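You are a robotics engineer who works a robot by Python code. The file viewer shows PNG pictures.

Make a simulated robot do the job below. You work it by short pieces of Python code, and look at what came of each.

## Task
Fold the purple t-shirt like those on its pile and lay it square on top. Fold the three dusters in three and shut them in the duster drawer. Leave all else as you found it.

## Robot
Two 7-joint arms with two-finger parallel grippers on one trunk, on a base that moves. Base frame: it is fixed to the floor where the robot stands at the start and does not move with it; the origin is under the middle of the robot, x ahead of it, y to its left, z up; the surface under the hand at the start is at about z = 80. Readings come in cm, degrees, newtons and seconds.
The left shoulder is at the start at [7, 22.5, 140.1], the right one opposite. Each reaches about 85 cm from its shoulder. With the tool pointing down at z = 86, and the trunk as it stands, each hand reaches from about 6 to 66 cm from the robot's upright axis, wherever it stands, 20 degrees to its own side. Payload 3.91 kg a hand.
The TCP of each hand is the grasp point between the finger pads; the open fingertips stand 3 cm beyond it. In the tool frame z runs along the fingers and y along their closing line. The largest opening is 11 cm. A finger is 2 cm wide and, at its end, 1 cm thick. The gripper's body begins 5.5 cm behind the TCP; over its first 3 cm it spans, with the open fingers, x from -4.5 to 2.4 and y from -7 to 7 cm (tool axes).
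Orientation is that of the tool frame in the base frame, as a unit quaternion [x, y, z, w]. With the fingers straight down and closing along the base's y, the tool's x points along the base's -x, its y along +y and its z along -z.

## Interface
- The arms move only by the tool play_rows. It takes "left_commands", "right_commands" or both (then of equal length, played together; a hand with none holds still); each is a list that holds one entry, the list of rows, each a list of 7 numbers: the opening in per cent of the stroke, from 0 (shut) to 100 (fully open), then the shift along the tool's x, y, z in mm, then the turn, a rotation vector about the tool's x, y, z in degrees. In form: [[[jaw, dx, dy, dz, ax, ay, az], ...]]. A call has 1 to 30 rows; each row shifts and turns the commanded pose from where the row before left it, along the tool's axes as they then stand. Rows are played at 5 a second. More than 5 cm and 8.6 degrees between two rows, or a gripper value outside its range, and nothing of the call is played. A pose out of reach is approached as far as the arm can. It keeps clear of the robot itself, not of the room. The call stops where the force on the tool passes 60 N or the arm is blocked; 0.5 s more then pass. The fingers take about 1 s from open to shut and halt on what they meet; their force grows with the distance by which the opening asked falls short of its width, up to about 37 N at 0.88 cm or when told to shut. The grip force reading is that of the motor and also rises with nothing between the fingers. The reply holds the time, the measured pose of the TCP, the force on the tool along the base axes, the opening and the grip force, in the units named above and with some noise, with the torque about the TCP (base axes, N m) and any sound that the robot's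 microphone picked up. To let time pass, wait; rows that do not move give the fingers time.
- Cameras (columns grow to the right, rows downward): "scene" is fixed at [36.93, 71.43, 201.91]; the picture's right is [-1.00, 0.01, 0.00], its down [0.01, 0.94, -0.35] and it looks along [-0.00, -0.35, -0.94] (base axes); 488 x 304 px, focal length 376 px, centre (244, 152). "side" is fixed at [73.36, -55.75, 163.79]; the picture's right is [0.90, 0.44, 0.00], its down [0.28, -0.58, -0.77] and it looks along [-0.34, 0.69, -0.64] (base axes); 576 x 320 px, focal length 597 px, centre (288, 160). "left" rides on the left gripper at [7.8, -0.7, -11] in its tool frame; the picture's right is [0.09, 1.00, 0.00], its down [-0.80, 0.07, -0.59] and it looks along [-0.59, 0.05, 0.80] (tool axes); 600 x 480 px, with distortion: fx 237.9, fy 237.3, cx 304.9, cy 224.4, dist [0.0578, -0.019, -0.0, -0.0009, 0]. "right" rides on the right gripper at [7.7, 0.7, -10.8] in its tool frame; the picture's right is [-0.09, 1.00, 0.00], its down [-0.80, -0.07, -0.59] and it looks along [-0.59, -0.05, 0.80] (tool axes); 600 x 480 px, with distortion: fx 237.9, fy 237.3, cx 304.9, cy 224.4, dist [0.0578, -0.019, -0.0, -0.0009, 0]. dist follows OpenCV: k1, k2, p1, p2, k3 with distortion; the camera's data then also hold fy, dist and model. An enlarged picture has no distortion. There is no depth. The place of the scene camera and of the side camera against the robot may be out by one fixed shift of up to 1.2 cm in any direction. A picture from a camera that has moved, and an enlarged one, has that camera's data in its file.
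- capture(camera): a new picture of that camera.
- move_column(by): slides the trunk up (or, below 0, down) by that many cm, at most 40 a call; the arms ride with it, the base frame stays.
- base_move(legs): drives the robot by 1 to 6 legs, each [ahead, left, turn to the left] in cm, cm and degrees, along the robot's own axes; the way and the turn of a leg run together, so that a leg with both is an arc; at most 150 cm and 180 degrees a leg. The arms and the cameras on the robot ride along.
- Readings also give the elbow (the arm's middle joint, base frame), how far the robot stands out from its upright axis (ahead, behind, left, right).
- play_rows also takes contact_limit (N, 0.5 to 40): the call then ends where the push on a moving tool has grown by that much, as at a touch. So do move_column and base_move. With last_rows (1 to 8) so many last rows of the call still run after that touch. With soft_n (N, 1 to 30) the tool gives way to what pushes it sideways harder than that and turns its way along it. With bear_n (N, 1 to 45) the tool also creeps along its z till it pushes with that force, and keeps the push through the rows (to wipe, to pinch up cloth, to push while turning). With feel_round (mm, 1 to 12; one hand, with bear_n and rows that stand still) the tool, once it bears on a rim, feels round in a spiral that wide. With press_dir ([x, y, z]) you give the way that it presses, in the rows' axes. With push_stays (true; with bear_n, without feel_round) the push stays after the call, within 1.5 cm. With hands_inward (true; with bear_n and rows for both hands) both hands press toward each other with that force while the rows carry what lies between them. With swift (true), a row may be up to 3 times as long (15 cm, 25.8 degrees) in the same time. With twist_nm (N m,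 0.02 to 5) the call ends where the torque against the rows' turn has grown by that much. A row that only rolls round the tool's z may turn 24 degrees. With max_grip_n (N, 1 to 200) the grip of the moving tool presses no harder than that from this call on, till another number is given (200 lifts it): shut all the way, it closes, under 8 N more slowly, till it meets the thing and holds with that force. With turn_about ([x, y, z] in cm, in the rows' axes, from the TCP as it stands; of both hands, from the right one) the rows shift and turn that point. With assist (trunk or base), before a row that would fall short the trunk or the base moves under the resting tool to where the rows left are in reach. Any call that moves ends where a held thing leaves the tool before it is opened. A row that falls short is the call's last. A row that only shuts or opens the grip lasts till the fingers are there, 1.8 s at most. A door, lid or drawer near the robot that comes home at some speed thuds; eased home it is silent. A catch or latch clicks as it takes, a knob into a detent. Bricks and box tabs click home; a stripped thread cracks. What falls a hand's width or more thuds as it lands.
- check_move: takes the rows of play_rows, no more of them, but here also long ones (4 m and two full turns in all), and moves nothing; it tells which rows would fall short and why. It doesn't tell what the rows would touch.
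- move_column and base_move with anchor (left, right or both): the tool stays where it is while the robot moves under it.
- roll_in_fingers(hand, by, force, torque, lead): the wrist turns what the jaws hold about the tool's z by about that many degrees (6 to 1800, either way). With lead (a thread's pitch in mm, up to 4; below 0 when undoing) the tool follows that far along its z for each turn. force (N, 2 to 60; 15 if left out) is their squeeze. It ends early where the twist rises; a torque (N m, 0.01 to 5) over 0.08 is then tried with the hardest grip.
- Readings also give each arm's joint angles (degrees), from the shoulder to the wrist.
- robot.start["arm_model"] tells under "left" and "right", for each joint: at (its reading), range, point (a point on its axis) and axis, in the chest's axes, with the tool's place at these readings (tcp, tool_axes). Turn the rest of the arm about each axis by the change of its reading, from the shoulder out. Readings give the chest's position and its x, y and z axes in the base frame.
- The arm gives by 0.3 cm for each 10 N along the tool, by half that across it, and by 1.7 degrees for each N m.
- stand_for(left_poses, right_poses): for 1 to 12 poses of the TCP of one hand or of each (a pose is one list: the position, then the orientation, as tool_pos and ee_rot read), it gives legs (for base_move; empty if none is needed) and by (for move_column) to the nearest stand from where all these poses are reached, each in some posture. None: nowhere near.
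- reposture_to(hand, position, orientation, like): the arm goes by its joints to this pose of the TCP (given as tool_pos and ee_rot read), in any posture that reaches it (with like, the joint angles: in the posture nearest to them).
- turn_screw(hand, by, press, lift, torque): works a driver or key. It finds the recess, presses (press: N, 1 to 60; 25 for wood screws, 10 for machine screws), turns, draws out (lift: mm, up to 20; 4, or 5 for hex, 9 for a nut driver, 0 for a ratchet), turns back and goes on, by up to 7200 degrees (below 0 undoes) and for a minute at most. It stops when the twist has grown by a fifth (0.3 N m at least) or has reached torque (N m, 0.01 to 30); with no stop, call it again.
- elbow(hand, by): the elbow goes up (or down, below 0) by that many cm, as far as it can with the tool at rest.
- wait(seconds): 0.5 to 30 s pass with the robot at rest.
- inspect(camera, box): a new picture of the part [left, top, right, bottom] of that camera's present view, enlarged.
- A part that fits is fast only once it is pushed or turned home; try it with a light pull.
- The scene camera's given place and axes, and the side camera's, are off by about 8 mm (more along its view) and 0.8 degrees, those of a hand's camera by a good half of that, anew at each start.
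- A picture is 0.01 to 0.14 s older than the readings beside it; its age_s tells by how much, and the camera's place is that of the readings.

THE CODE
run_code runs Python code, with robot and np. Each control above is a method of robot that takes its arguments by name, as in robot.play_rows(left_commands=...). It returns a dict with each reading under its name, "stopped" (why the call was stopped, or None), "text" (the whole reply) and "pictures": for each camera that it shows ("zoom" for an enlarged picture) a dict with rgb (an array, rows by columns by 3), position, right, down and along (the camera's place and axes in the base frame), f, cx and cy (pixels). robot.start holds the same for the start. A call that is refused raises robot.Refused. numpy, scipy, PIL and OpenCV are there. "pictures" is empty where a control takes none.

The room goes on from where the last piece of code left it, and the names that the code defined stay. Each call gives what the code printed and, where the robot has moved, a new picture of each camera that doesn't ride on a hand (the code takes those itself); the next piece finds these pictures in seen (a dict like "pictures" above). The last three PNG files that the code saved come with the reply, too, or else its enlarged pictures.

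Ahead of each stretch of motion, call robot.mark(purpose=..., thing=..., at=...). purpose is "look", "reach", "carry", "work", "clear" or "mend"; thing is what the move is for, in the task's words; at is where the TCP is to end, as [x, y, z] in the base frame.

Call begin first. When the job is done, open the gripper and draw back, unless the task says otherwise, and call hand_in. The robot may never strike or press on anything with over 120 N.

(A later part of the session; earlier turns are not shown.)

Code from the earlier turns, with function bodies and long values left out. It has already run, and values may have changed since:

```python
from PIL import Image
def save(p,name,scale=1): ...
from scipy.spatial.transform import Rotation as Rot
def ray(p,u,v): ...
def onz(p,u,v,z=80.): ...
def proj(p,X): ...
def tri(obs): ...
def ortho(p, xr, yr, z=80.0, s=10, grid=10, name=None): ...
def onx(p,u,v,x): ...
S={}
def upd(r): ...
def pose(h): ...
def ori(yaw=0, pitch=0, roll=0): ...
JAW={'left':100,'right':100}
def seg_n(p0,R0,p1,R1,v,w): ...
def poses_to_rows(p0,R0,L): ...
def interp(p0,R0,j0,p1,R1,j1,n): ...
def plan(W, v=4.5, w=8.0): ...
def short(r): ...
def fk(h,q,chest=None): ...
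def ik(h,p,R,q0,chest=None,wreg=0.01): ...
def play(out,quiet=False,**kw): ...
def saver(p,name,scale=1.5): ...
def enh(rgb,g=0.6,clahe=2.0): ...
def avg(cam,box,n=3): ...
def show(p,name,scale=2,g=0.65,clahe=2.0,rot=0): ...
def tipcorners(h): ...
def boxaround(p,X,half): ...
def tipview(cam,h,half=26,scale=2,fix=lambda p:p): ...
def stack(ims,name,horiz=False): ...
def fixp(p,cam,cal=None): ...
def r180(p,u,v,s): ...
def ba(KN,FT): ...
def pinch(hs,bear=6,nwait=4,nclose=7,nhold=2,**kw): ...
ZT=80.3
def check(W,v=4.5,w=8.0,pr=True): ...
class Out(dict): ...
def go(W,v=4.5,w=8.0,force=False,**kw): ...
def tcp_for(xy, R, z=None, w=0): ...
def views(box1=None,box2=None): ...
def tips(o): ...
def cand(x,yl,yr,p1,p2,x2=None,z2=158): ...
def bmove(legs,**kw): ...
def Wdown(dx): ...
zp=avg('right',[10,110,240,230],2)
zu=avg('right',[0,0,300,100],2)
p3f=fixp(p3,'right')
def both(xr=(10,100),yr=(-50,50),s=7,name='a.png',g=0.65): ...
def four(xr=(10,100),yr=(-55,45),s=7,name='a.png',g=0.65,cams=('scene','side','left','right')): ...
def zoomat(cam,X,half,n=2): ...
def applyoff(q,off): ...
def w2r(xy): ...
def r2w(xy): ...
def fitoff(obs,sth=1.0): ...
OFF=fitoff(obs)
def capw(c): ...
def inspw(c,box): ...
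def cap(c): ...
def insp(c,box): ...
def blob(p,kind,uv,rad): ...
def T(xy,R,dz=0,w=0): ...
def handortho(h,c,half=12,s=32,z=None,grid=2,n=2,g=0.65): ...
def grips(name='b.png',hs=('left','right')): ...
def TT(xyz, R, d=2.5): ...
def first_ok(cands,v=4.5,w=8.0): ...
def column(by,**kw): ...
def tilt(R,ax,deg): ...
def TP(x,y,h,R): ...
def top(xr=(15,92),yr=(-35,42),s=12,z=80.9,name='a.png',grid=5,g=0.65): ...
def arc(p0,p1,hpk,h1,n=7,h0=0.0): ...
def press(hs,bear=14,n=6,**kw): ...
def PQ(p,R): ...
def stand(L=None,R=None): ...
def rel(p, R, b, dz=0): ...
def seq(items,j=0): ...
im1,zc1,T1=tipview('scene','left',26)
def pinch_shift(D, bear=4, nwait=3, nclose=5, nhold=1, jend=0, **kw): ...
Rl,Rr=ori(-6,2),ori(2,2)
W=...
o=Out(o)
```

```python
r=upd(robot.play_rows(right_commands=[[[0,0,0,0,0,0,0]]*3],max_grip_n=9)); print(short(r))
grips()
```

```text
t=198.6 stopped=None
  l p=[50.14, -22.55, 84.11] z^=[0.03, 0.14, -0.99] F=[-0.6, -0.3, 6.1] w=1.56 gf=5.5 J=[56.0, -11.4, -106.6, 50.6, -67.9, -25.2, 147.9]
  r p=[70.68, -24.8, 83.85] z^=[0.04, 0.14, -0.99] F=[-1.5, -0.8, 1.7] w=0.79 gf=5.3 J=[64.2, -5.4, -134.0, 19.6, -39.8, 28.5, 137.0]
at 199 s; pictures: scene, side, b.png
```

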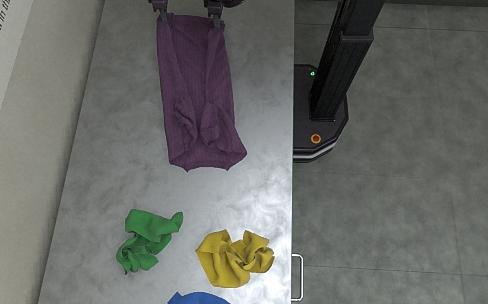

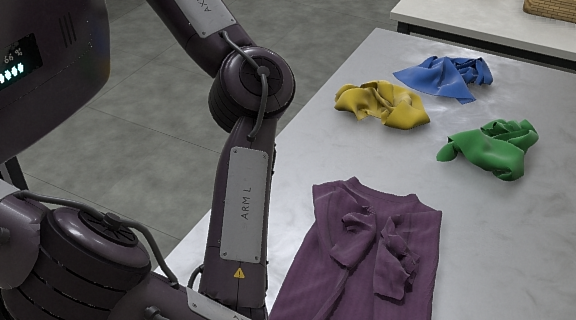

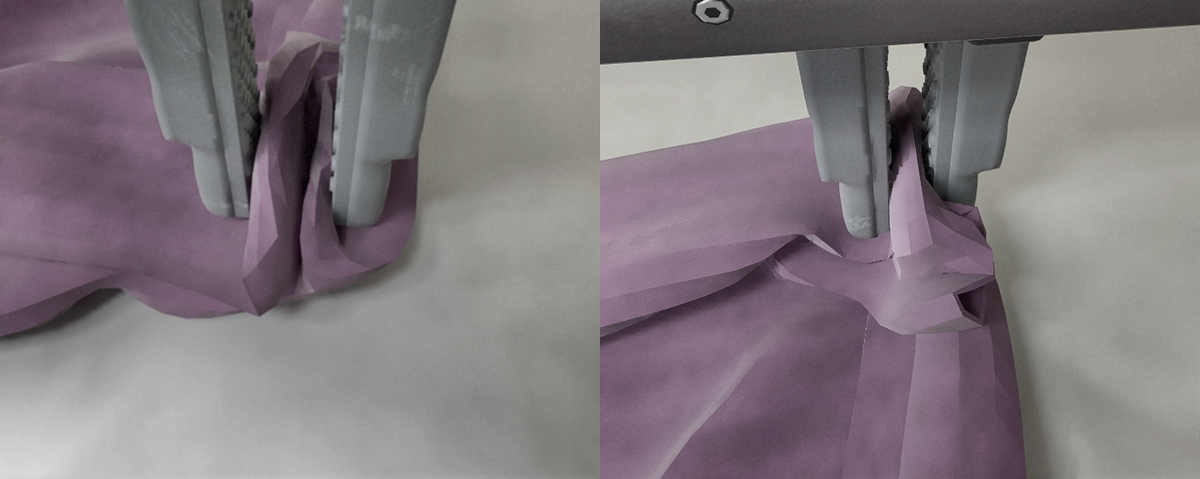

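```python
Rl1,Rr1=ori(-4,4,0),ori(8,10,0)
pL,RL=pose('left'); pR,RR=pose('right')
W=first_ok([{'left':[(pL+[0,0.5,4],RL,0,2),(TP(49.0,-20,16,Rl1),Rl1,0,5)],'right':[(pR+[0,0.5,4],RR,0,2),(TP(70.0,-19.5,18,Rr1),Rr1,0,5)]}])
robot.mark(purpose='work',thing='purple t-shirt (fold the hem end up)',at=W['left'][-1][0].tolist())
r=go(W)
top(); 
stack([Image.fromarray(enh(cap(h)['rgb'])).rotate(180) for h in('left','right')],'c.png',True)
```

```text
candidate 0 ok
t=201.0 stopped=None
  l p=[48.72, -19.9, 99.2] z^=[0.07, -0.0, -1.0] F=[1.6, -0.2, 1.2] w=0.66 gf=31.9 J=[74.7, 6.9, -101.8, 94.2, -77.0, -20.2, 172.5]
  r p=[69.25, -19.57, 101.28] z^=[0.17, 0.03, -0.99] F=[-1.0, -1.3, -0.8] w=0.62 gf=10.0 J=[88.2, 9.3, -114.0, 68.0, -60.5, -0.8, 143.5]
  TEXT: left joints allow a turn about the tool's z of: [280.0, 0.0] | right joints allow a turn about the tool's z of: [60.0, -340.0]
at 201 s; pictures: scene, side, a.png, c.png
```

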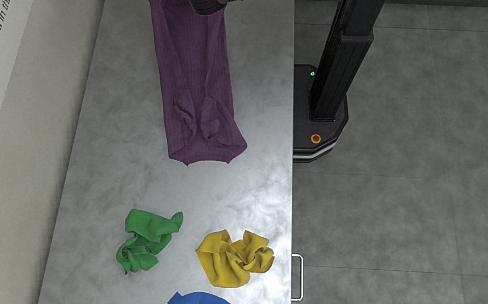

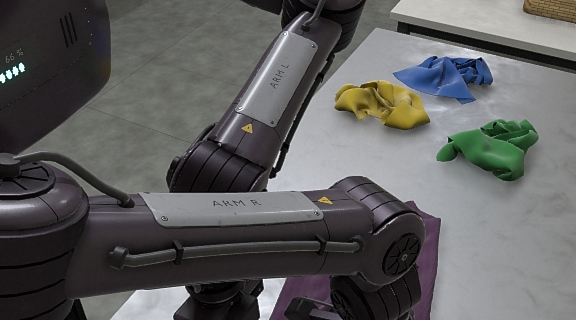

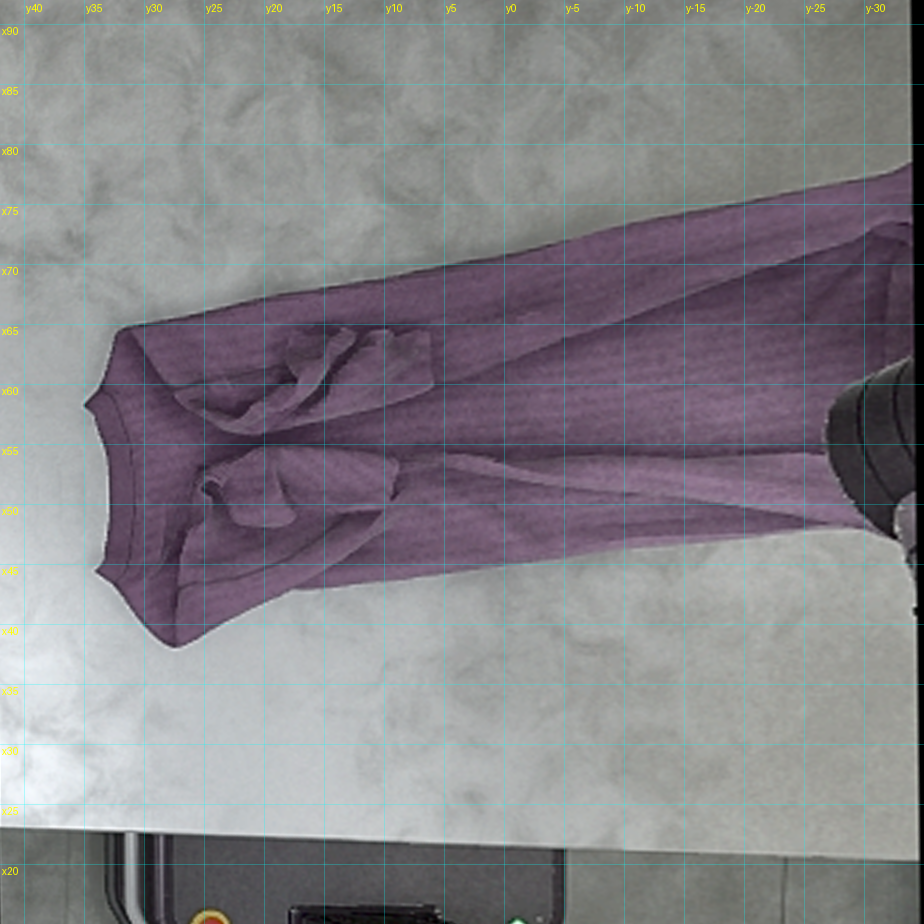

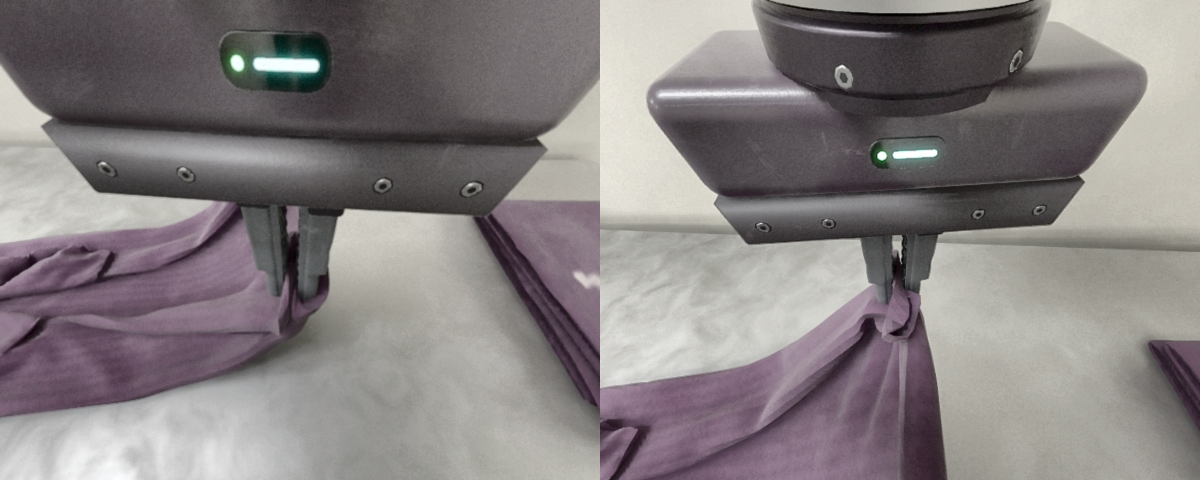

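```python
for b2,dz in [((10.6,2.9,18.4),-5),((11.6,3.9,18.4),-6)]:
  for tl,tr,pr_ in[(-30,-15,10),(-25,-5,12),(-25,0,15)]:
    Rl2,Rr2=ori(9,0,tl),ori(14,pr_,tr)
    W={'left':seq([(TP(43.5,18.6,3.6,Rl2),Rl2,b2,dz)]),'right':seq([(TP(62.6,26.1,4,Rr2),Rr2,b2,dz)])}
    print(b2,dz,tl,tr); check(W)
```

```text
(10.6, 2.9, 18.4) -5 -30 -15
CHECK: right hand would fall short: row 3, 4 (row 3: the arm would meet the robot's body; short by 1.0 cm and 2.0 degrees; no clear posture reaches the last pose from here; it does with the base 0.0 cm ahead and 10.0 to the left; it does with the tool turned by [29.0, -2.0, 5.0] degrees about the base axes; with assist the robot looks for a place from which the rows are in reach)
(10.6, 2.9, 18.4) -5 -25 -5
CHECK: every row is in reach
(10.6, 2.9, 18.4) -5 -25 0
CHECK: every row is in reach
(11.6, 3.9, 18.4) -6 -30 -15
CHECK: right hand would fall short: row 4 (row 4: the arm would meet the robot's body; short by 3.2 cm and 5.0 degrees; no clear posture reaches the last pose from here; it does with the base 0.0 cm ahead and 10.0 to the left; it does with the tool turned by [29.0, -2.0, 5.0] degrees about the base axes; with assist the robot looks for a place from which the rows are in reach)
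(11.6, 3.9, 18.4) -6 -25 -5
CHECK: every row is in reach
(11.6, 3.9, 18.4) -6 -25 0
CHECK: every row is in reach
at 201 s; pictures: scene, side
```

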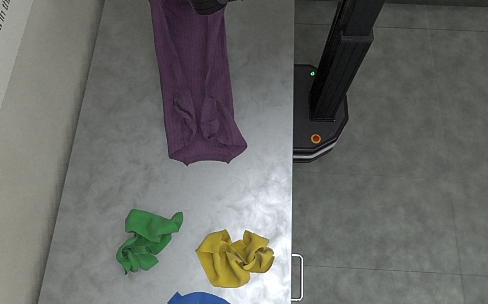

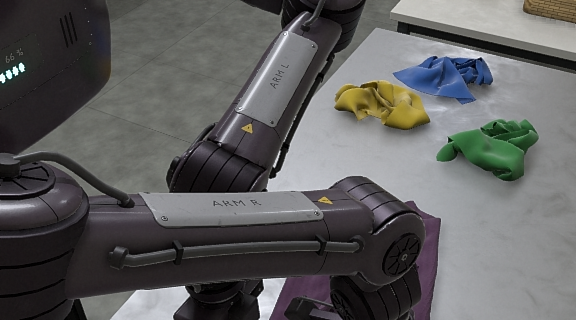

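```python
robot.mark(purpose='work',thing='purple t-shirt (fold the hem end up)',at=[47,11,95])
r=column(-4)
r=bmove([[2.0,19.0,18]])
top()
im3,zc3,T3=tipview('side','left',40); im1,zc1,T1=tipview('scene','left',26); im2,zc2,T2=tipview('scene','right',26)
im3.save('b.png'); stack([im1,im2],'c.png')
```

```text
t=202.2 stopped=None
  l p=[48.64, -19.96, 95.23] z^=[0.07, -0.0, -1.0] F=[0.9, -0.2, 1.9] w=0.66 gf=32.0 J=[74.9, 6.8, -101.9, 94.4, -77.0, -20.1, 172.7]
  r p=[69.24, -19.63, 97.39] z^=[0.17, 0.03, -0.99] F=[-2.0, -1.0, 0.0] w=0.62 gf=9.9 J=[89.0, 9.2, -114.9, 68.3, -60.0, -0.1, 144.1]
  chest [12.1, -16.3, 136.23]
t=204.4 stopped=None
  l p=[46.72, 11.39, 95.19] z^=[0.07, 0.01, -1.0] F=[0.4, 0.9, 1.2] w=0.66 gf=32.6 J=[74.9, 7.1, -101.9, 94.8, -76.7, -20.6, 173.0]
  r p=[66.09, 18.21, 97.33] z^=[0.16, 0.07, -0.98] F=[-0.3, -0.4, -0.3] w=0.62 gf=10.1 J=[89.0, 9.0, -115.0, 68.3, -60.1, -0.5, 144.3]
  base [10.16, 2.61, 18.9] chest [10.87, 3.34, 136.23]
side left [[[626.0, 313.0], [532.0, 304.0], [541.0, 272.0], [633.0, 281.0]], [[621.0, 335.0], [527.0, 326.0], [518.0, 359.0], [613.0, 368.0]]]
scene left [[[456.0, 320.0], [525.0, 308.0], [533.0, 338.0], [463.0, 351.0]], [[451.0, 300.0], [520.0, 287.0], [513.0, 257.0], [443.0, 269.0]]]
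scene right [[[457.0, 324.0], [527.0, 302.0], [541.0, 332.0], [470.0, 354.0]], [[449.0, 305.0], [519.0, 283.0], [506.0, 254.0], [436.0, 275.0]]]
at 205 s; pictures: scene, side, a.png, b.png, c.png
```

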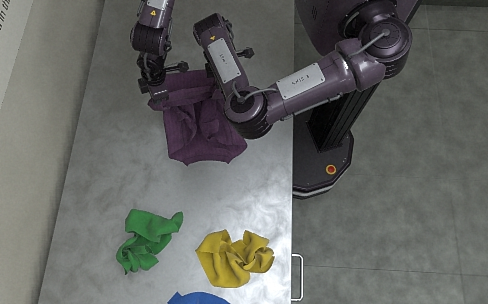

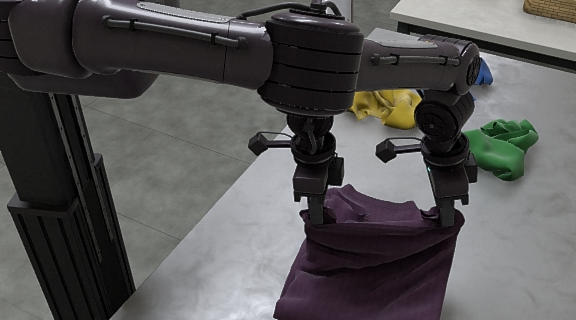

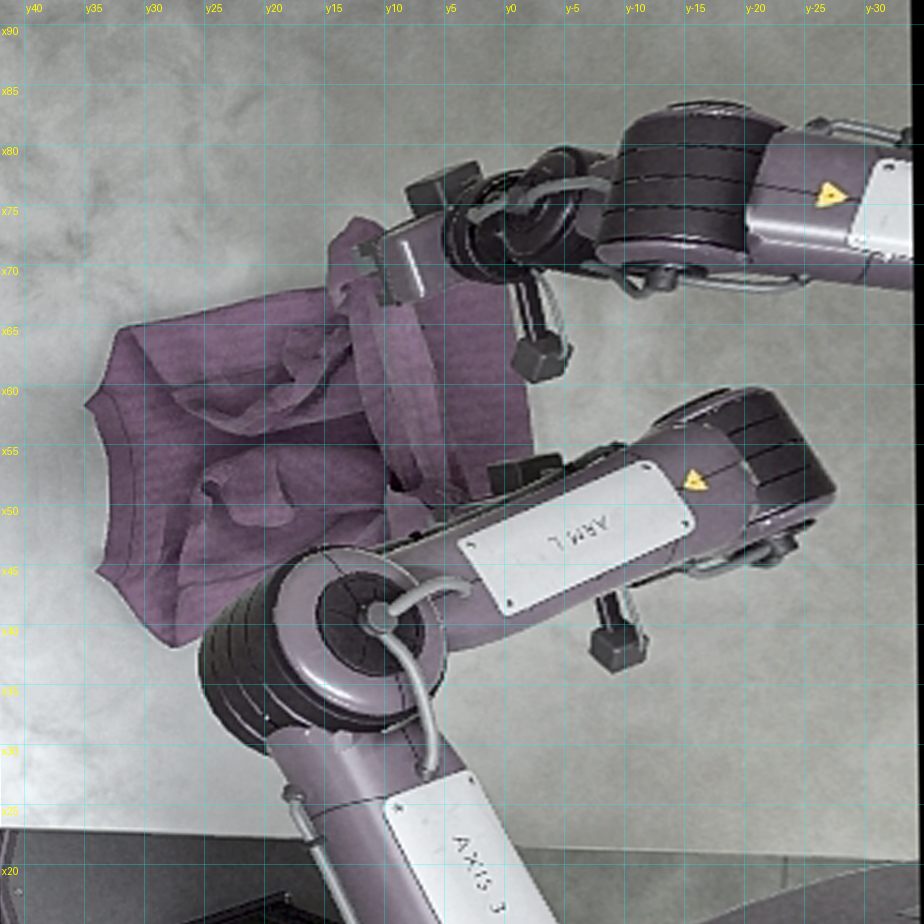

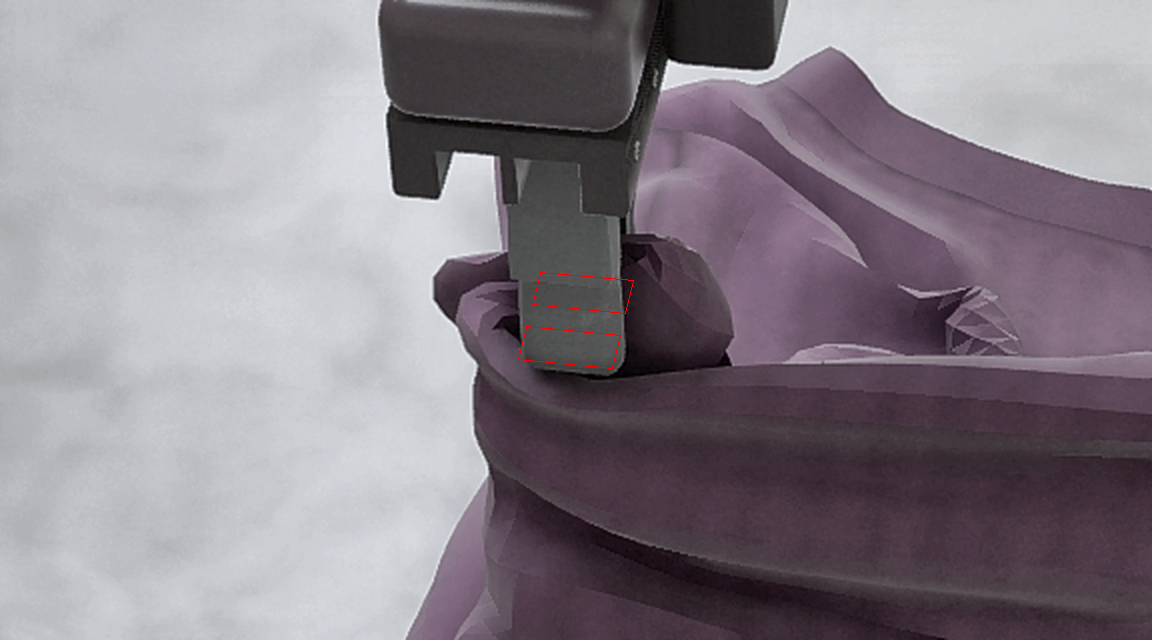

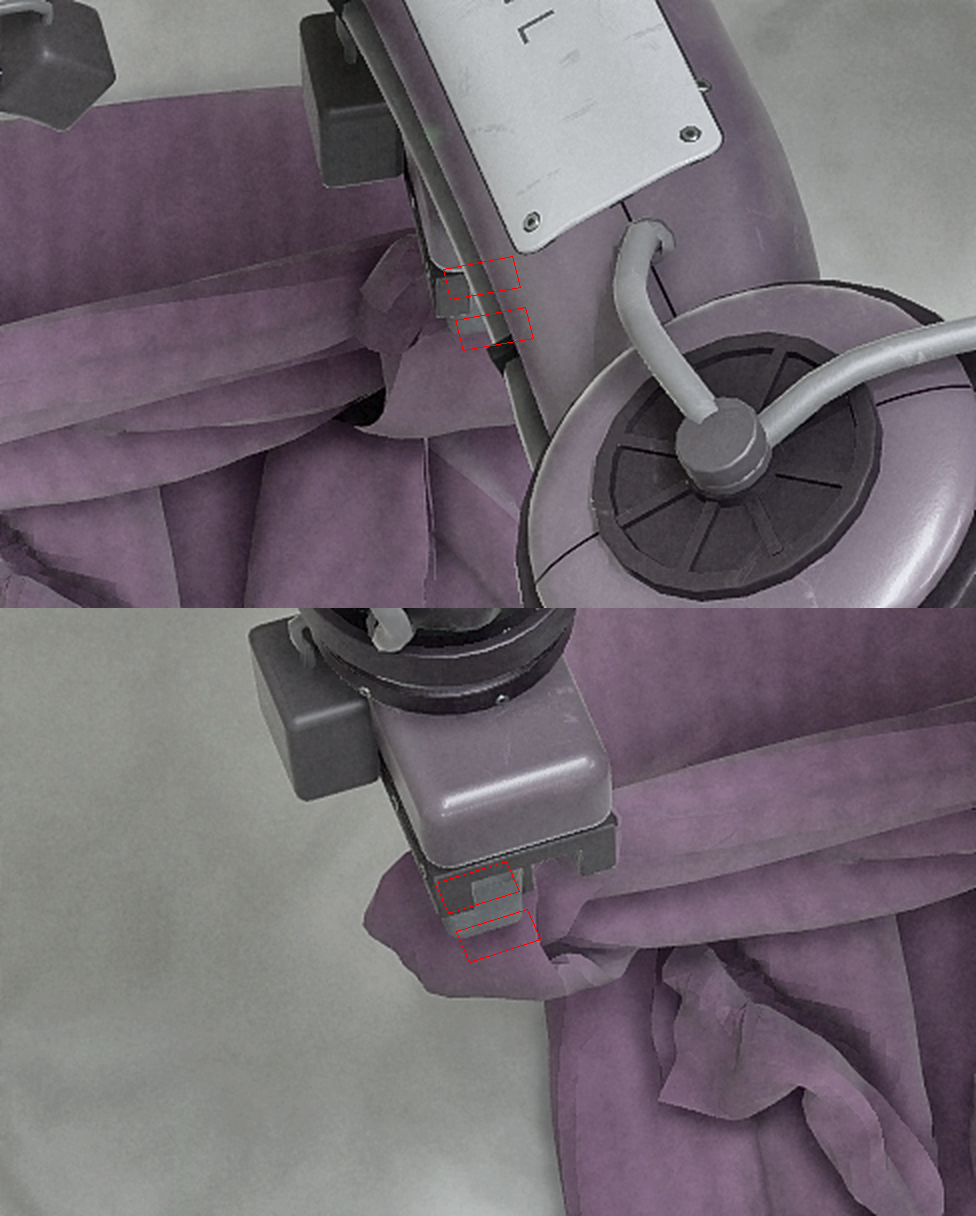

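```python
def addoff(o):
    global OFF
    v=Rot.from_euler('z',o[2],degrees=True).apply([OFF[0],OFF[1],0])[:2]+o[:2]; OFF=np.array([v[0],v[1],OFF[2]+o[2]]); print('OFF',OFF.round(2))
o=fitoff([(zc3,(570/2,373/2),(T3[1][2]+T3[1][3])/2+[0,.12,0]),(zc2,(490/2,322/2),(T2[0][2]+T2[0][3])/2-[0,.12,0])],0.4); addoff(o)
Rl2,Rr2=ori(9,0,-25),ori(14,12,-5)
W=first_ok([{'left':[(TP(43.3,18.8,3.8,Rl2),Rl2,0,6)],'right':[(TP(62.3,26.3,4.2,Rr2),Rr2,0,6)]}])
robot.mark(purpose='work',thing='purple t-shirt (fold the hem end up)',at=W['left'][-1][0].tolist())
r=go(W)
top(xr=(30,80),yr=(-10,42),s=16); views(None,[200,130,576,320])
```

```text
off [-0.3   0.25  0.18] res [0.13 0.12]
OFF [-0.14  1.01  0.83]
candidate 0 ok
t=208.0 stopped=None
  l p=[43.11, 20.0, 86.9] z^=[0.07, -0.41, -0.91] F=[0.6, 1.5, 2.5] w=0.66 gf=32.1 J=[63.6, 38.7, -106.7, 99.0, -41.2, -7.4, 131.6]
  r p=[61.69, 26.35, 87.42] z^=[0.22, -0.03, -0.98] F=[-1.2, -2.0, -1.3] w=0.62 gf=9.9 J=[52.3, -11.5, -59.9, 32.4, -53.9, -57.4, 107.0]
  TEXT: left joints allow a turn about the tool's z of: [320.0, -50.0] | right joints allow a turn about the tool's z of: [110.0, -140.0]
at 208 s; pictures: scene, side, a.png, b.png
```

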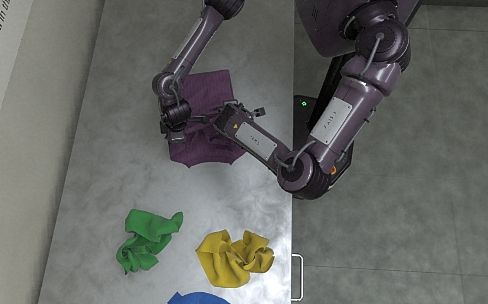

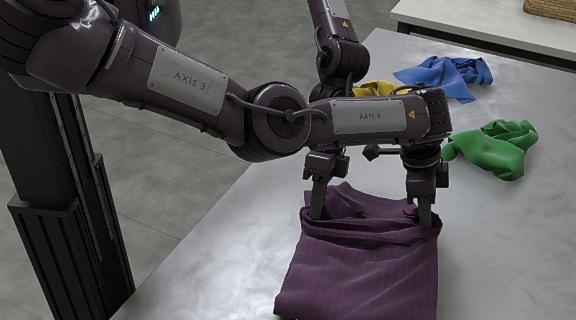

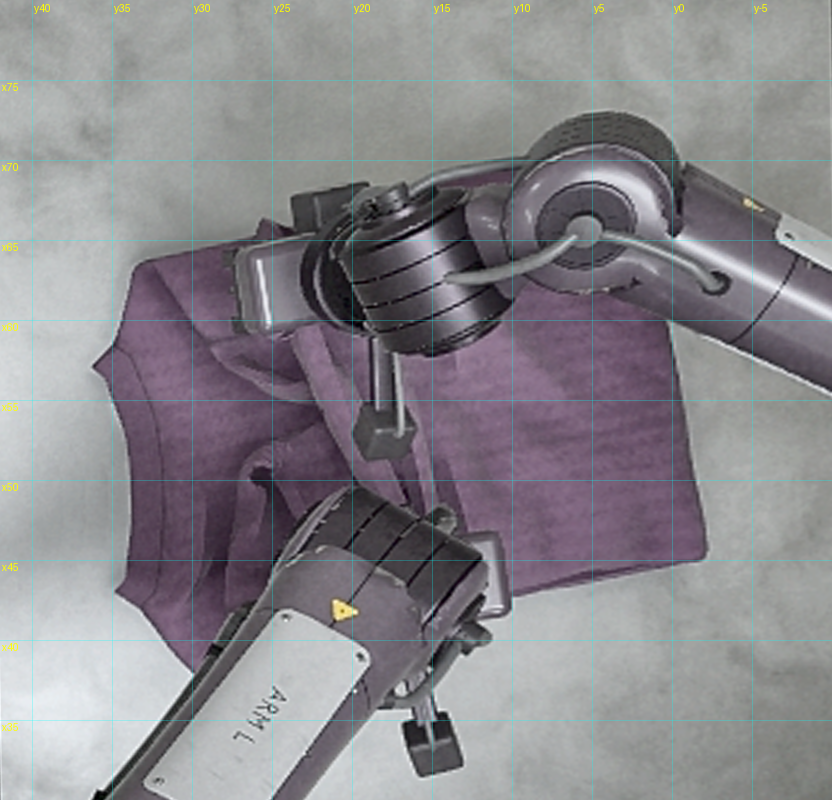

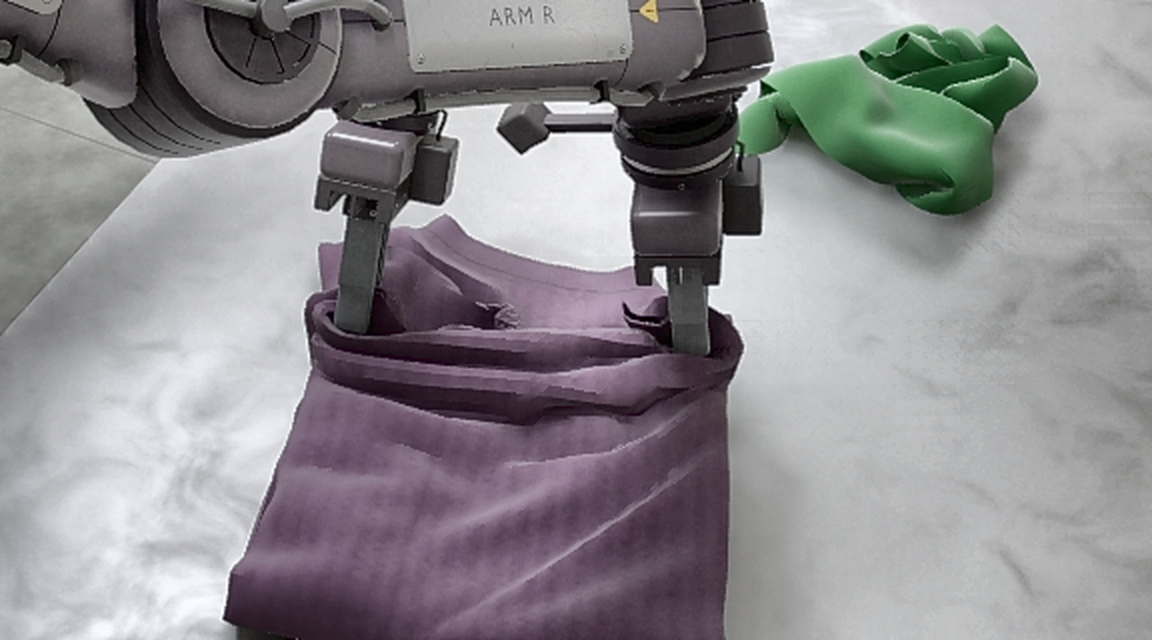

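```python
pL,RL=pose('left'); pR,RR=pose('right'); u=np.array([-0.16,0.987,0])
W=first_ok([{'left':[(pL+u*1.0,RL,0,1),(pL+u*2.6,RL,32,3),(pL+u*4+[0,0,6],RL,35,3),([40,14,98],ori(-10,0,-5),50)],
   'right':[(pR+u*0.6,RR,0,1),(pR+u*1.6+[0,0,0.4],tilt(RR,[1,0,0],6),30,3),(pR+u*2+[0,0,6],tilt(RR,[1,0,0],8),35,3),([64,6,98],ori(25,8,0),50)]}])
robot.mark(purpose='clear',thing='purple t-shirt',at=[40,14,98])
r=go(W)
top(xr=(30,80),yr=(-10,42),s=16); views(None,[200,130,576,320])
stack([Image.fromarray(enh(cap(h)['rgb'])).rotate(180) for h in('left','right')],'c.png',True)
```

```text
candidate 0 ok
t=212.1 stopped=None
  l p=[40.05, 13.95, 97.95] z^=[-0.01, -0.09, -1.0] F=[0.3, 0.2, 3.3] w=5.54 gf=0.1 J=[79.8, 19.4, -104.3, 113.3, -72.6, -14.0, 153.4]
  r p=[63.87, 5.92, 97.89] z^=[0.13, 0.06, -0.99] F=[0.2, -1.2, 0.6] w=5.5 gf=0.1 J=[65.2, 34.7, -77.2, 87.8, -80.5, -26.0, 131.9]
  TEXT: left joints allow a turn about the tool's z of: [350.0, -20.0] | right joints allow a turn about the tool's z of: [40.0, -330.0]
at 212 s; pictures: scene, side, a.png, b.png, c.png
```

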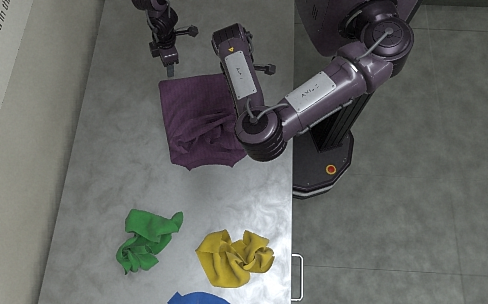

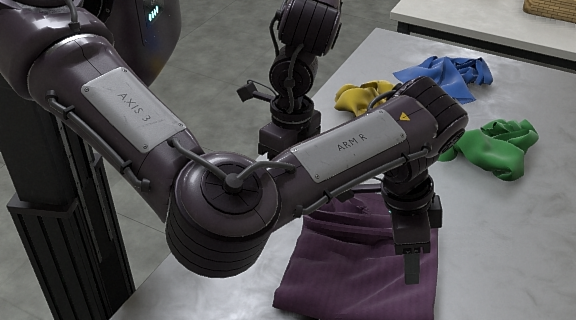

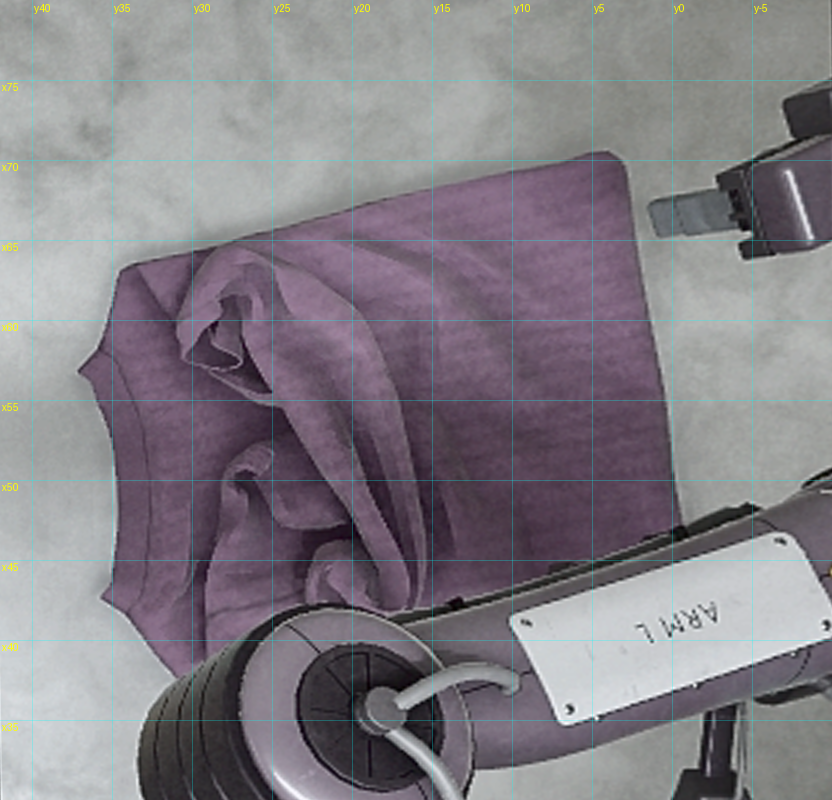

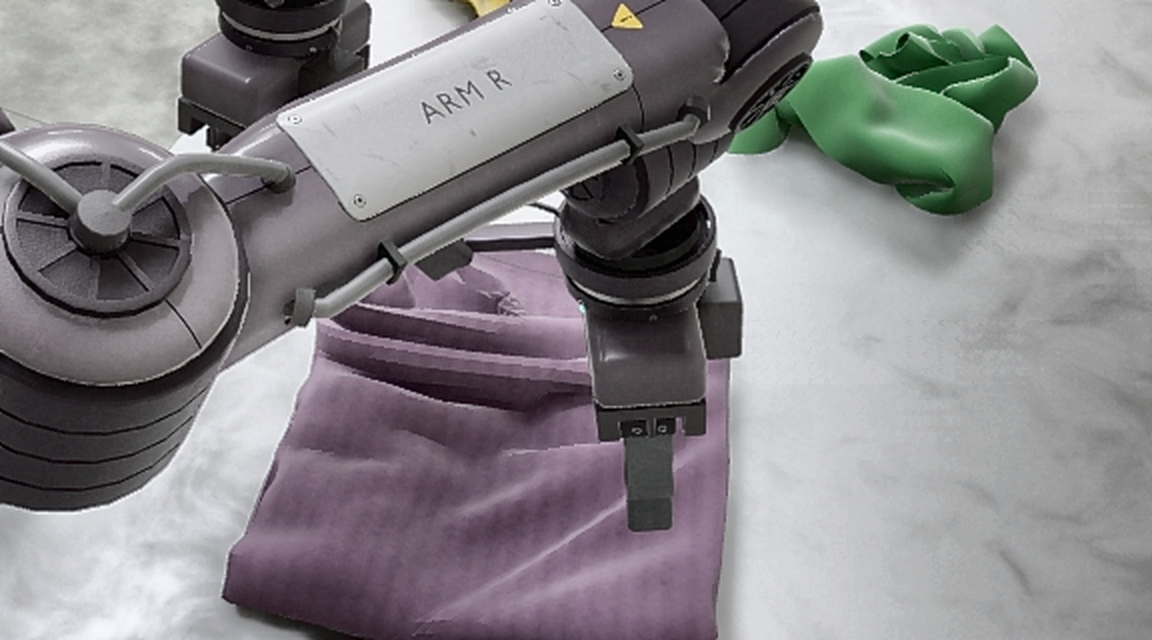

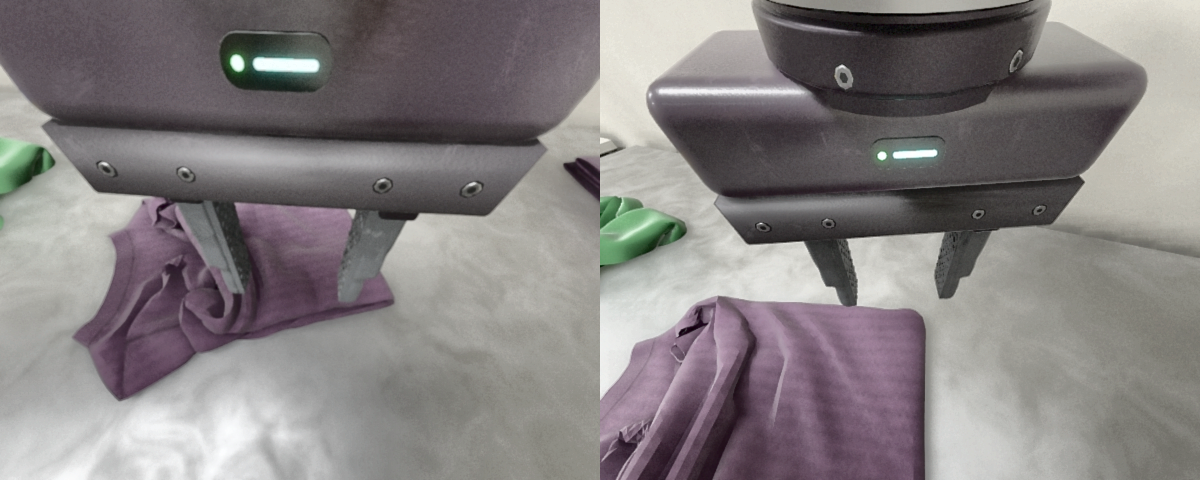

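```python
zs=zoomat('scene',[53,23,84],26,3); show(zs,'a.png',2.4)
zl=zoomat('left',[48,20,84],65,3); show(zl,'b.png',1.7,rot=180)
zr=zoomat('right',[58,23,84],75,3); show(zr,'c.png',1.7,rot=180)
```

```text
at 212 s; pictures: a.png, b.png, c.png
```

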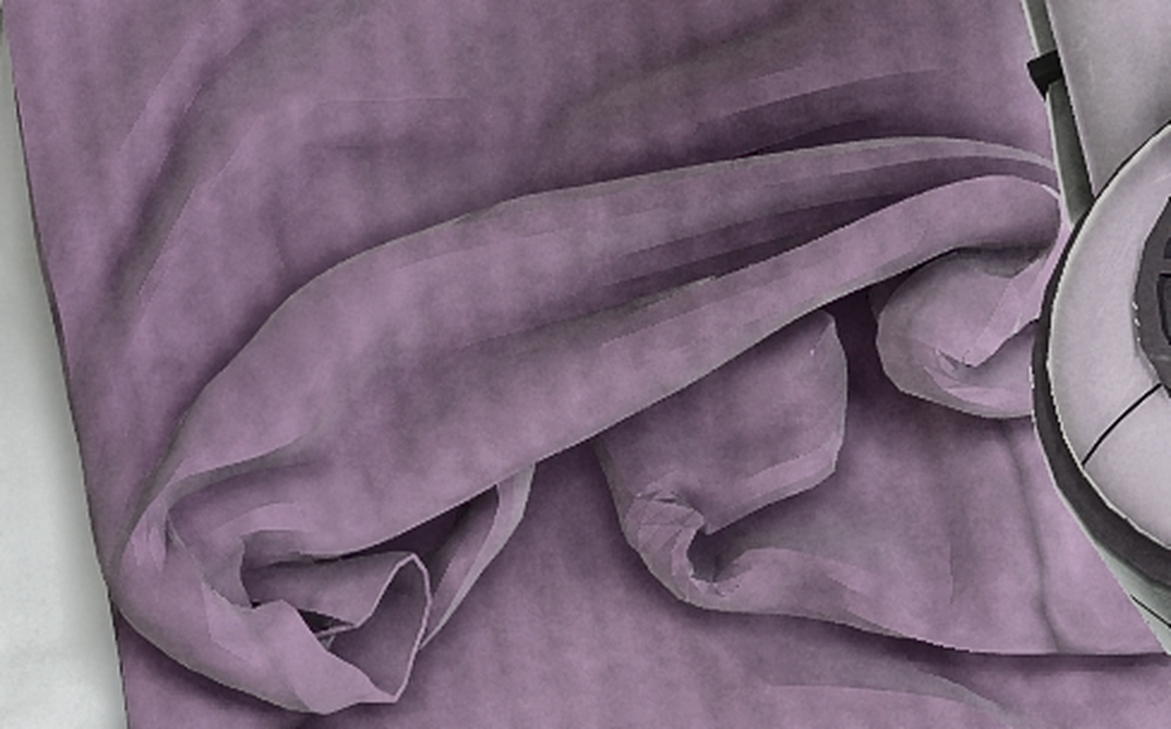

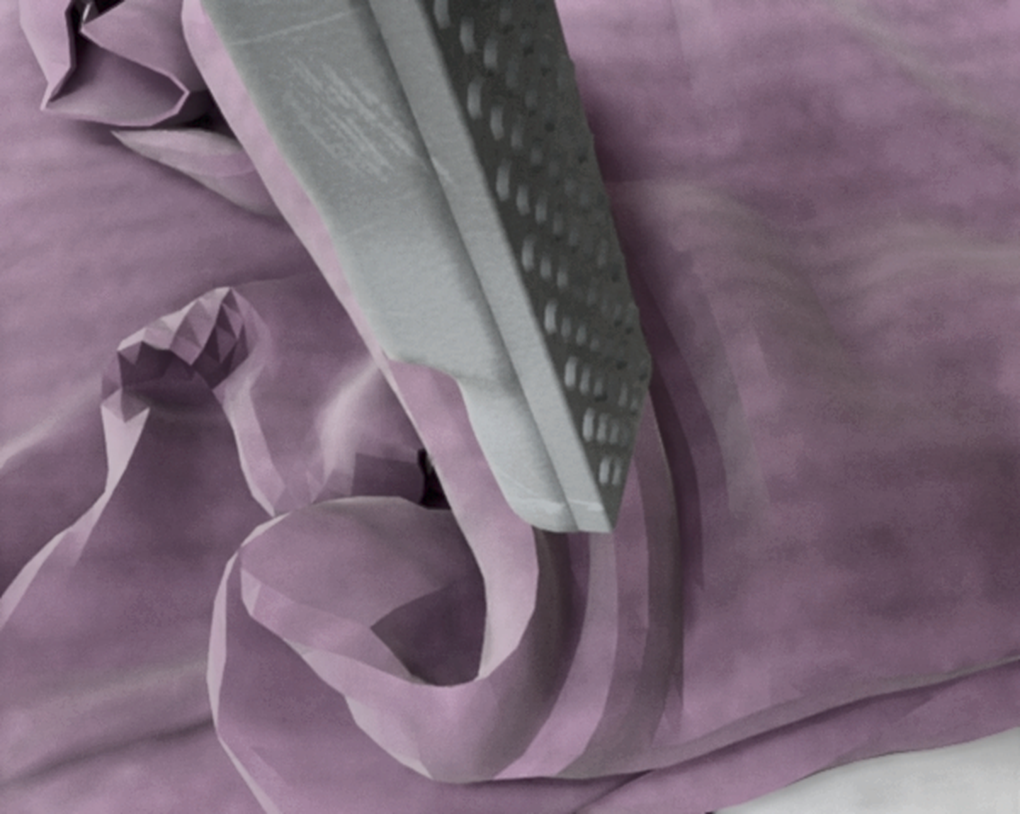

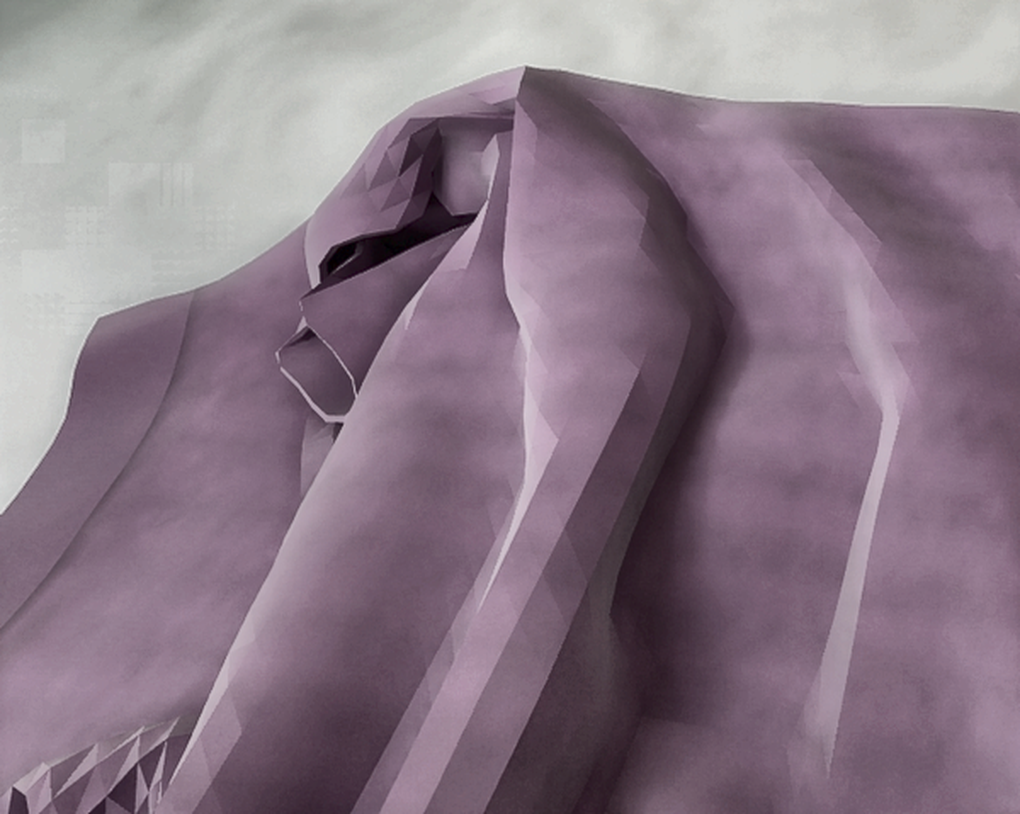

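```python
def plane_of(p,a,b):
    o,d1=ray(p,*a); _,d2=ray(p,*b); n=np.cross(d1,d2); return o,n/np.linalg.norm(n)
def hit(p,uv,pl):
    o,d=ray(p,*uv); return o+d*np.dot(pl[0]-o,pl[1])/np.dot(d,pl[1])
pr_=plane_of(zr,r180(zr,170,790,1.7),r180(zr,345,420,1.7)); pl_=plane_of(zl,r180(zl,440,480,1.7),r180(zl,205,95,1.7))
for uv in [(940,250),(860,292),(700,382),(530,465)]:
    print(uv,hit(zs,(uv[0]/2.4,uv[1]/2.4),pr_).round(1),hit(zs,(uv[0]/2.4,uv[1]/2.4),pl_).round(1))
X,res=tri([(zs,400/2.4,700/2.4),(zr,*r180(zr,277,353,1.7)),(zl,*r180(zl,43,107,1.7))]); print('far tube',X.round(1),np.round(res,2))
X,res=tri([(zs,965/2.4,362/2.4),(zl,*r180(zl,372,628,1.7))]); print('near knot',X.round(1),np.round(res,2))
X,res=tri([(zs,175/2.4,485/2.4),(zr,*r180(zr,525,68,1.7))]); print('far peak',X.round(1),np.round(res,2))
X,res=tri([(zs,660/2.4,492/2.4),(zl,*r180(zl,225,290,1.7))]); print('sleeve kink',X.round(1),np.round(res,2))
ortho(dict(zs,rgb=enh(zs['rgb'])),(40,66),(10,34),z=85.3,s=36,grid=2,name='a.png')
```

```text
(940, 250) [44.6 19.6 83.6] [44.5 19.9 84.1]
(860, 292) [46.5 20.7 83.4] [46.4 21.  84.1]
(700, 382) [50.3 23.  83.1] [50.3 23.2 83.6]
(530, 465) [54.3 25.2 82.9] [54.2 25.6 84. ]
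far tube [57.5 30.9 81.7] [0.25 0.45 0.51]
near knot [44.  22.2 82.9] [0.15 0.15]
far peak [62.8 26.9 85.6] [0.42 0.42]
sleeve kink [51.2 25.9 83.4] [0.19 0.19]
at 212 s; pictures: a.png
```

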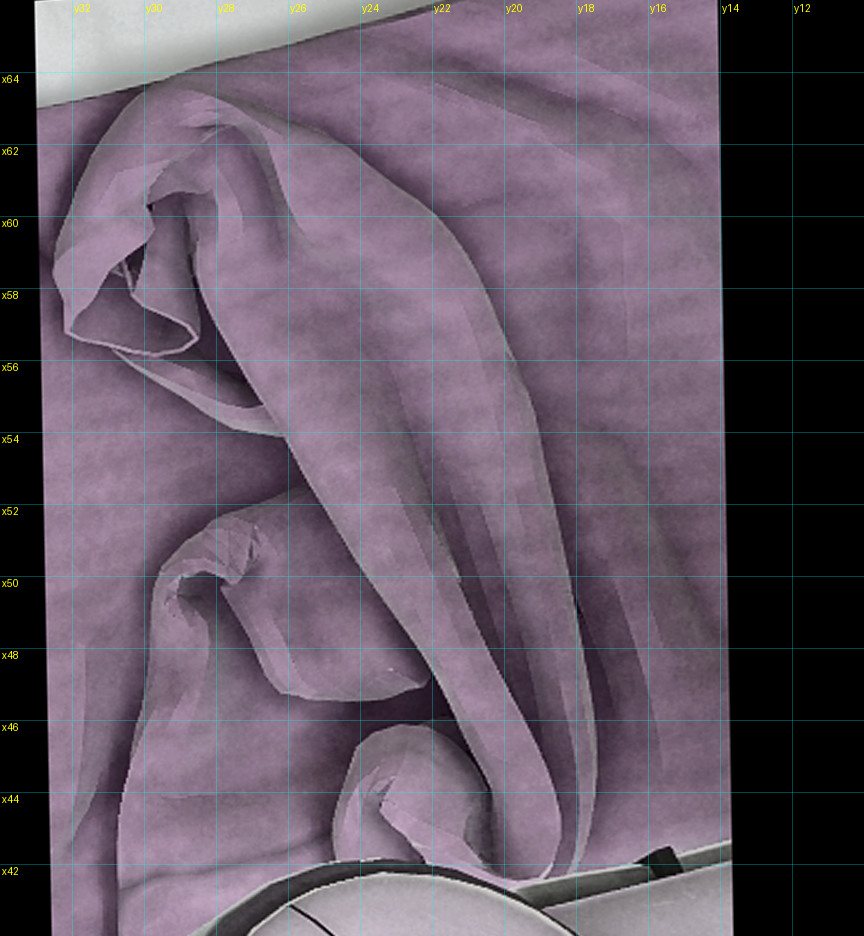

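```python
for n,uv in [('baseboard floor',(712,552)),('baseboard floor',(848,715)),('leg foot',(497,566))]:
    print(n,onz(zu,*r180(zu,*uv,1.5),0).round(1))
print('table right edge',[onz(zp,*r180(zp,*uv,1.8),ZT).round(1) for uv in [(583,241),(1075,472)]])
# wall corner (vertical line) seen from two places
a=plane_of(zp,r180(zp,952,5,1.8),r180(zp,908,395,1.8)); 
print('corner',hit(p3f,r180(p3f,775,30,1.5),a).round(1), onx(zp,*r180(zp,908,395,1.8),96).round(1))
PILE={}
for n,(u,v) in dict(FL=(820,812),FR=(372,880),NR=(48,278),NL=(772,80),CR=(158,108),CL=(565,-3)).items():
    PILE[n]=onz(p3f,150+u/4,v/4,82.6); print(n,PILE[n].round(1),w2r(PILE[n]).round(1))
print(S['robot x, y, heading'],S['stands out'],S['left_elbow'],S['right_elbow'])
```

```text
baseboard floor [  95.7 -111.     0. ]
baseboard floor [  77.2 -112.1    0. ]
leg foot [ 89.4 -82.5   0. ]
table right edge [array([ 91.7, -86.2,  80.3]), array([ 49.3, -84.5,  80.3])]
corner [  84.4 -103.3  121.5] [  96.  -110.6   66.7]
FL [ 74.7 -52.7  82.6] [ 75.3 -50.6]
FR [ 73.6 -79.2  82.6] [ 74.6 -77.1]
NR [ 42.8 -78.5  82.6] [ 43.8 -76.9]
NL [ 43.2 -51.9  82.6] [ 43.8 -50.3]
CR [ 39.4 -72.   82.6] [ 40.3 -70.4]
CL [ 39.7 -58.1  82.6] [ 40.4 -56.5]
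[10.16, 2.59, 18.9] [56.0, 26.0, 37.0, 46.0] [33.9, 43.4, 130.7] [51.39, -23.1, 125.9]
at 212 s; pictures: none, as the robot has not moved
```

```python
def bar(c,phi,s,tau,h,flipR=180,flipL=0,dl=(0,0,0),dr=(0,0,0)):
    d=np.array([np.cos(np.radians(phi)),np.sin(np.radians(phi)),0]); c=np.array([c[0],c[1],0.])
    Rl=tilt(ori(phi+flipL,0),d,tau); Rr=tilt(ori(phi+flipR,0),d,tau)
    a=c-d*s/2+np.array(dl); b=c+d*s/2+np.array(dr)
    return (TP(a[0],a[1],h+a[2],Rl),Rl),(TP(b[0],b[1],h+b[2],Rr),Rr)
def barW(L,j=0,b=None,dz=0,n=1):
    W={'left':[],'right':[]}
    for it in L:
        l,r_=it[:2]; bb=it[2] if len(it)>2 else b
        if bb is not None: l=rel(*l,bb[:3],bb[3]); r_=rel(*r_,bb[:3],bb[3])
        W['left'].append(l+(j,n)); W['right'].append(r_+(j,n))
    return W
zs=zoomat('scene',[58,5,82],30,2); ortho(dict(zs,rgb=enh(zs['rgb'])),(42,74),(-6,14),z=82,s=24,grid=2,name='a.png')
g0=bar((57.6,3.3),10.4,20.5,0,0); g1=bar((57.6,3.3),10.4,20.5,0,7)
mid=([66,5,96],ori(110,4),50)
W=barW([g1,g0,bar((57,12),-3,20.5,20,20),bar((57,17),-50,20.5,45,39)])
W['right']=[mid]+W['right']; W['left']=[([44,8,95],ori(0,0),50)]+W['left']
check(W)
```

```text
CHECK: every row is in reach
at 212 s; pictures: scene, side, a.png
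```

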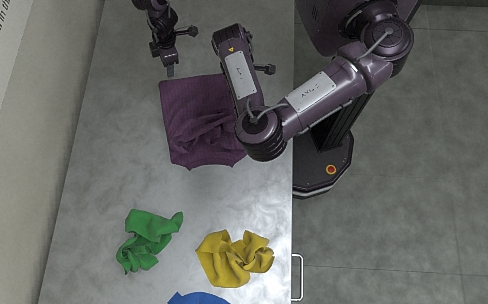

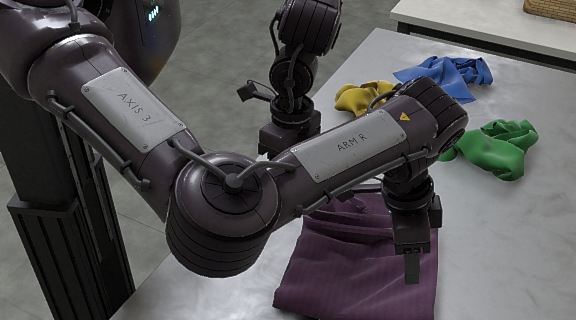

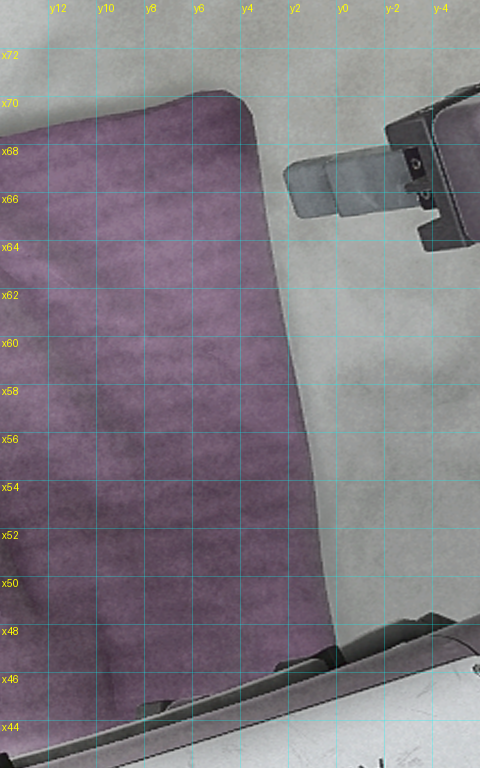

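```python
bA=(3,-42,-20,0); bB=(20,-44,-15,-8)
W=barW([g1,g0,bar((57,12),-3,20.5,20,20),bar((57,17),-50,20.5,45,39),
        bar((42,-63.5),-90.7,20.5,45,38)+(bA,),bar((57,-64),-90.7,20.5,20,23)+(bA,),bar((57,-64),-90.7,20.5,20,23)+(bB,),bar((73,-64.3),-90.7,20.5,0,5)+(bB,)])
W['right']=[mid]+W['right']; W['left']=[([44,8,95],ori(0,0),50)]+W['left']
check(W)
g1=bar((57.7,2.6),9.5,20.5,0,7)
W=barW([g1],j=45); W['right']=[mid]+W['right']; W['left']=[([44,8,95],ori(0,0),50)]+W['left']
robot.mark(purpose='reach',thing='purple t-shirt (the fold, to carry it)',at=g1[0][0].tolist())
r=go(W)
stack([handortho('left',(50,3),8,36,z=82),handortho('right',(65,5),8,36,z=82)],'a.png',True)
grips()
```

```text
CHECK: every row is in reach
t=217.4 stopped=None
  l p=[47.58, 1.03, 90.25] z^=[-0.01, 0.0, -1.0] F=[-0.1, 0.9, 2.5] w=4.84 gf=0.0 J=[69.7, -14.1, -107.3, 69.4, -71.8, -14.0, 164.6]
  r p=[67.75, 4.52, 90.34] z^=[-0.0, 0.01, -1.0] F=[1.5, -0.4, 0.0] w=4.91 gf=0.0 J=[82.5, 22.5, -118.1, 66.9, -58.4, 5.2, -33.2]
  TEXT: left joints allow a turn about the tool's z of: [90.0, -20.0] | right joints allow a turn about the tool's z of: [230.0, -150.0]
at 217 s; pictures: scene, side, a.png, b.png
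```

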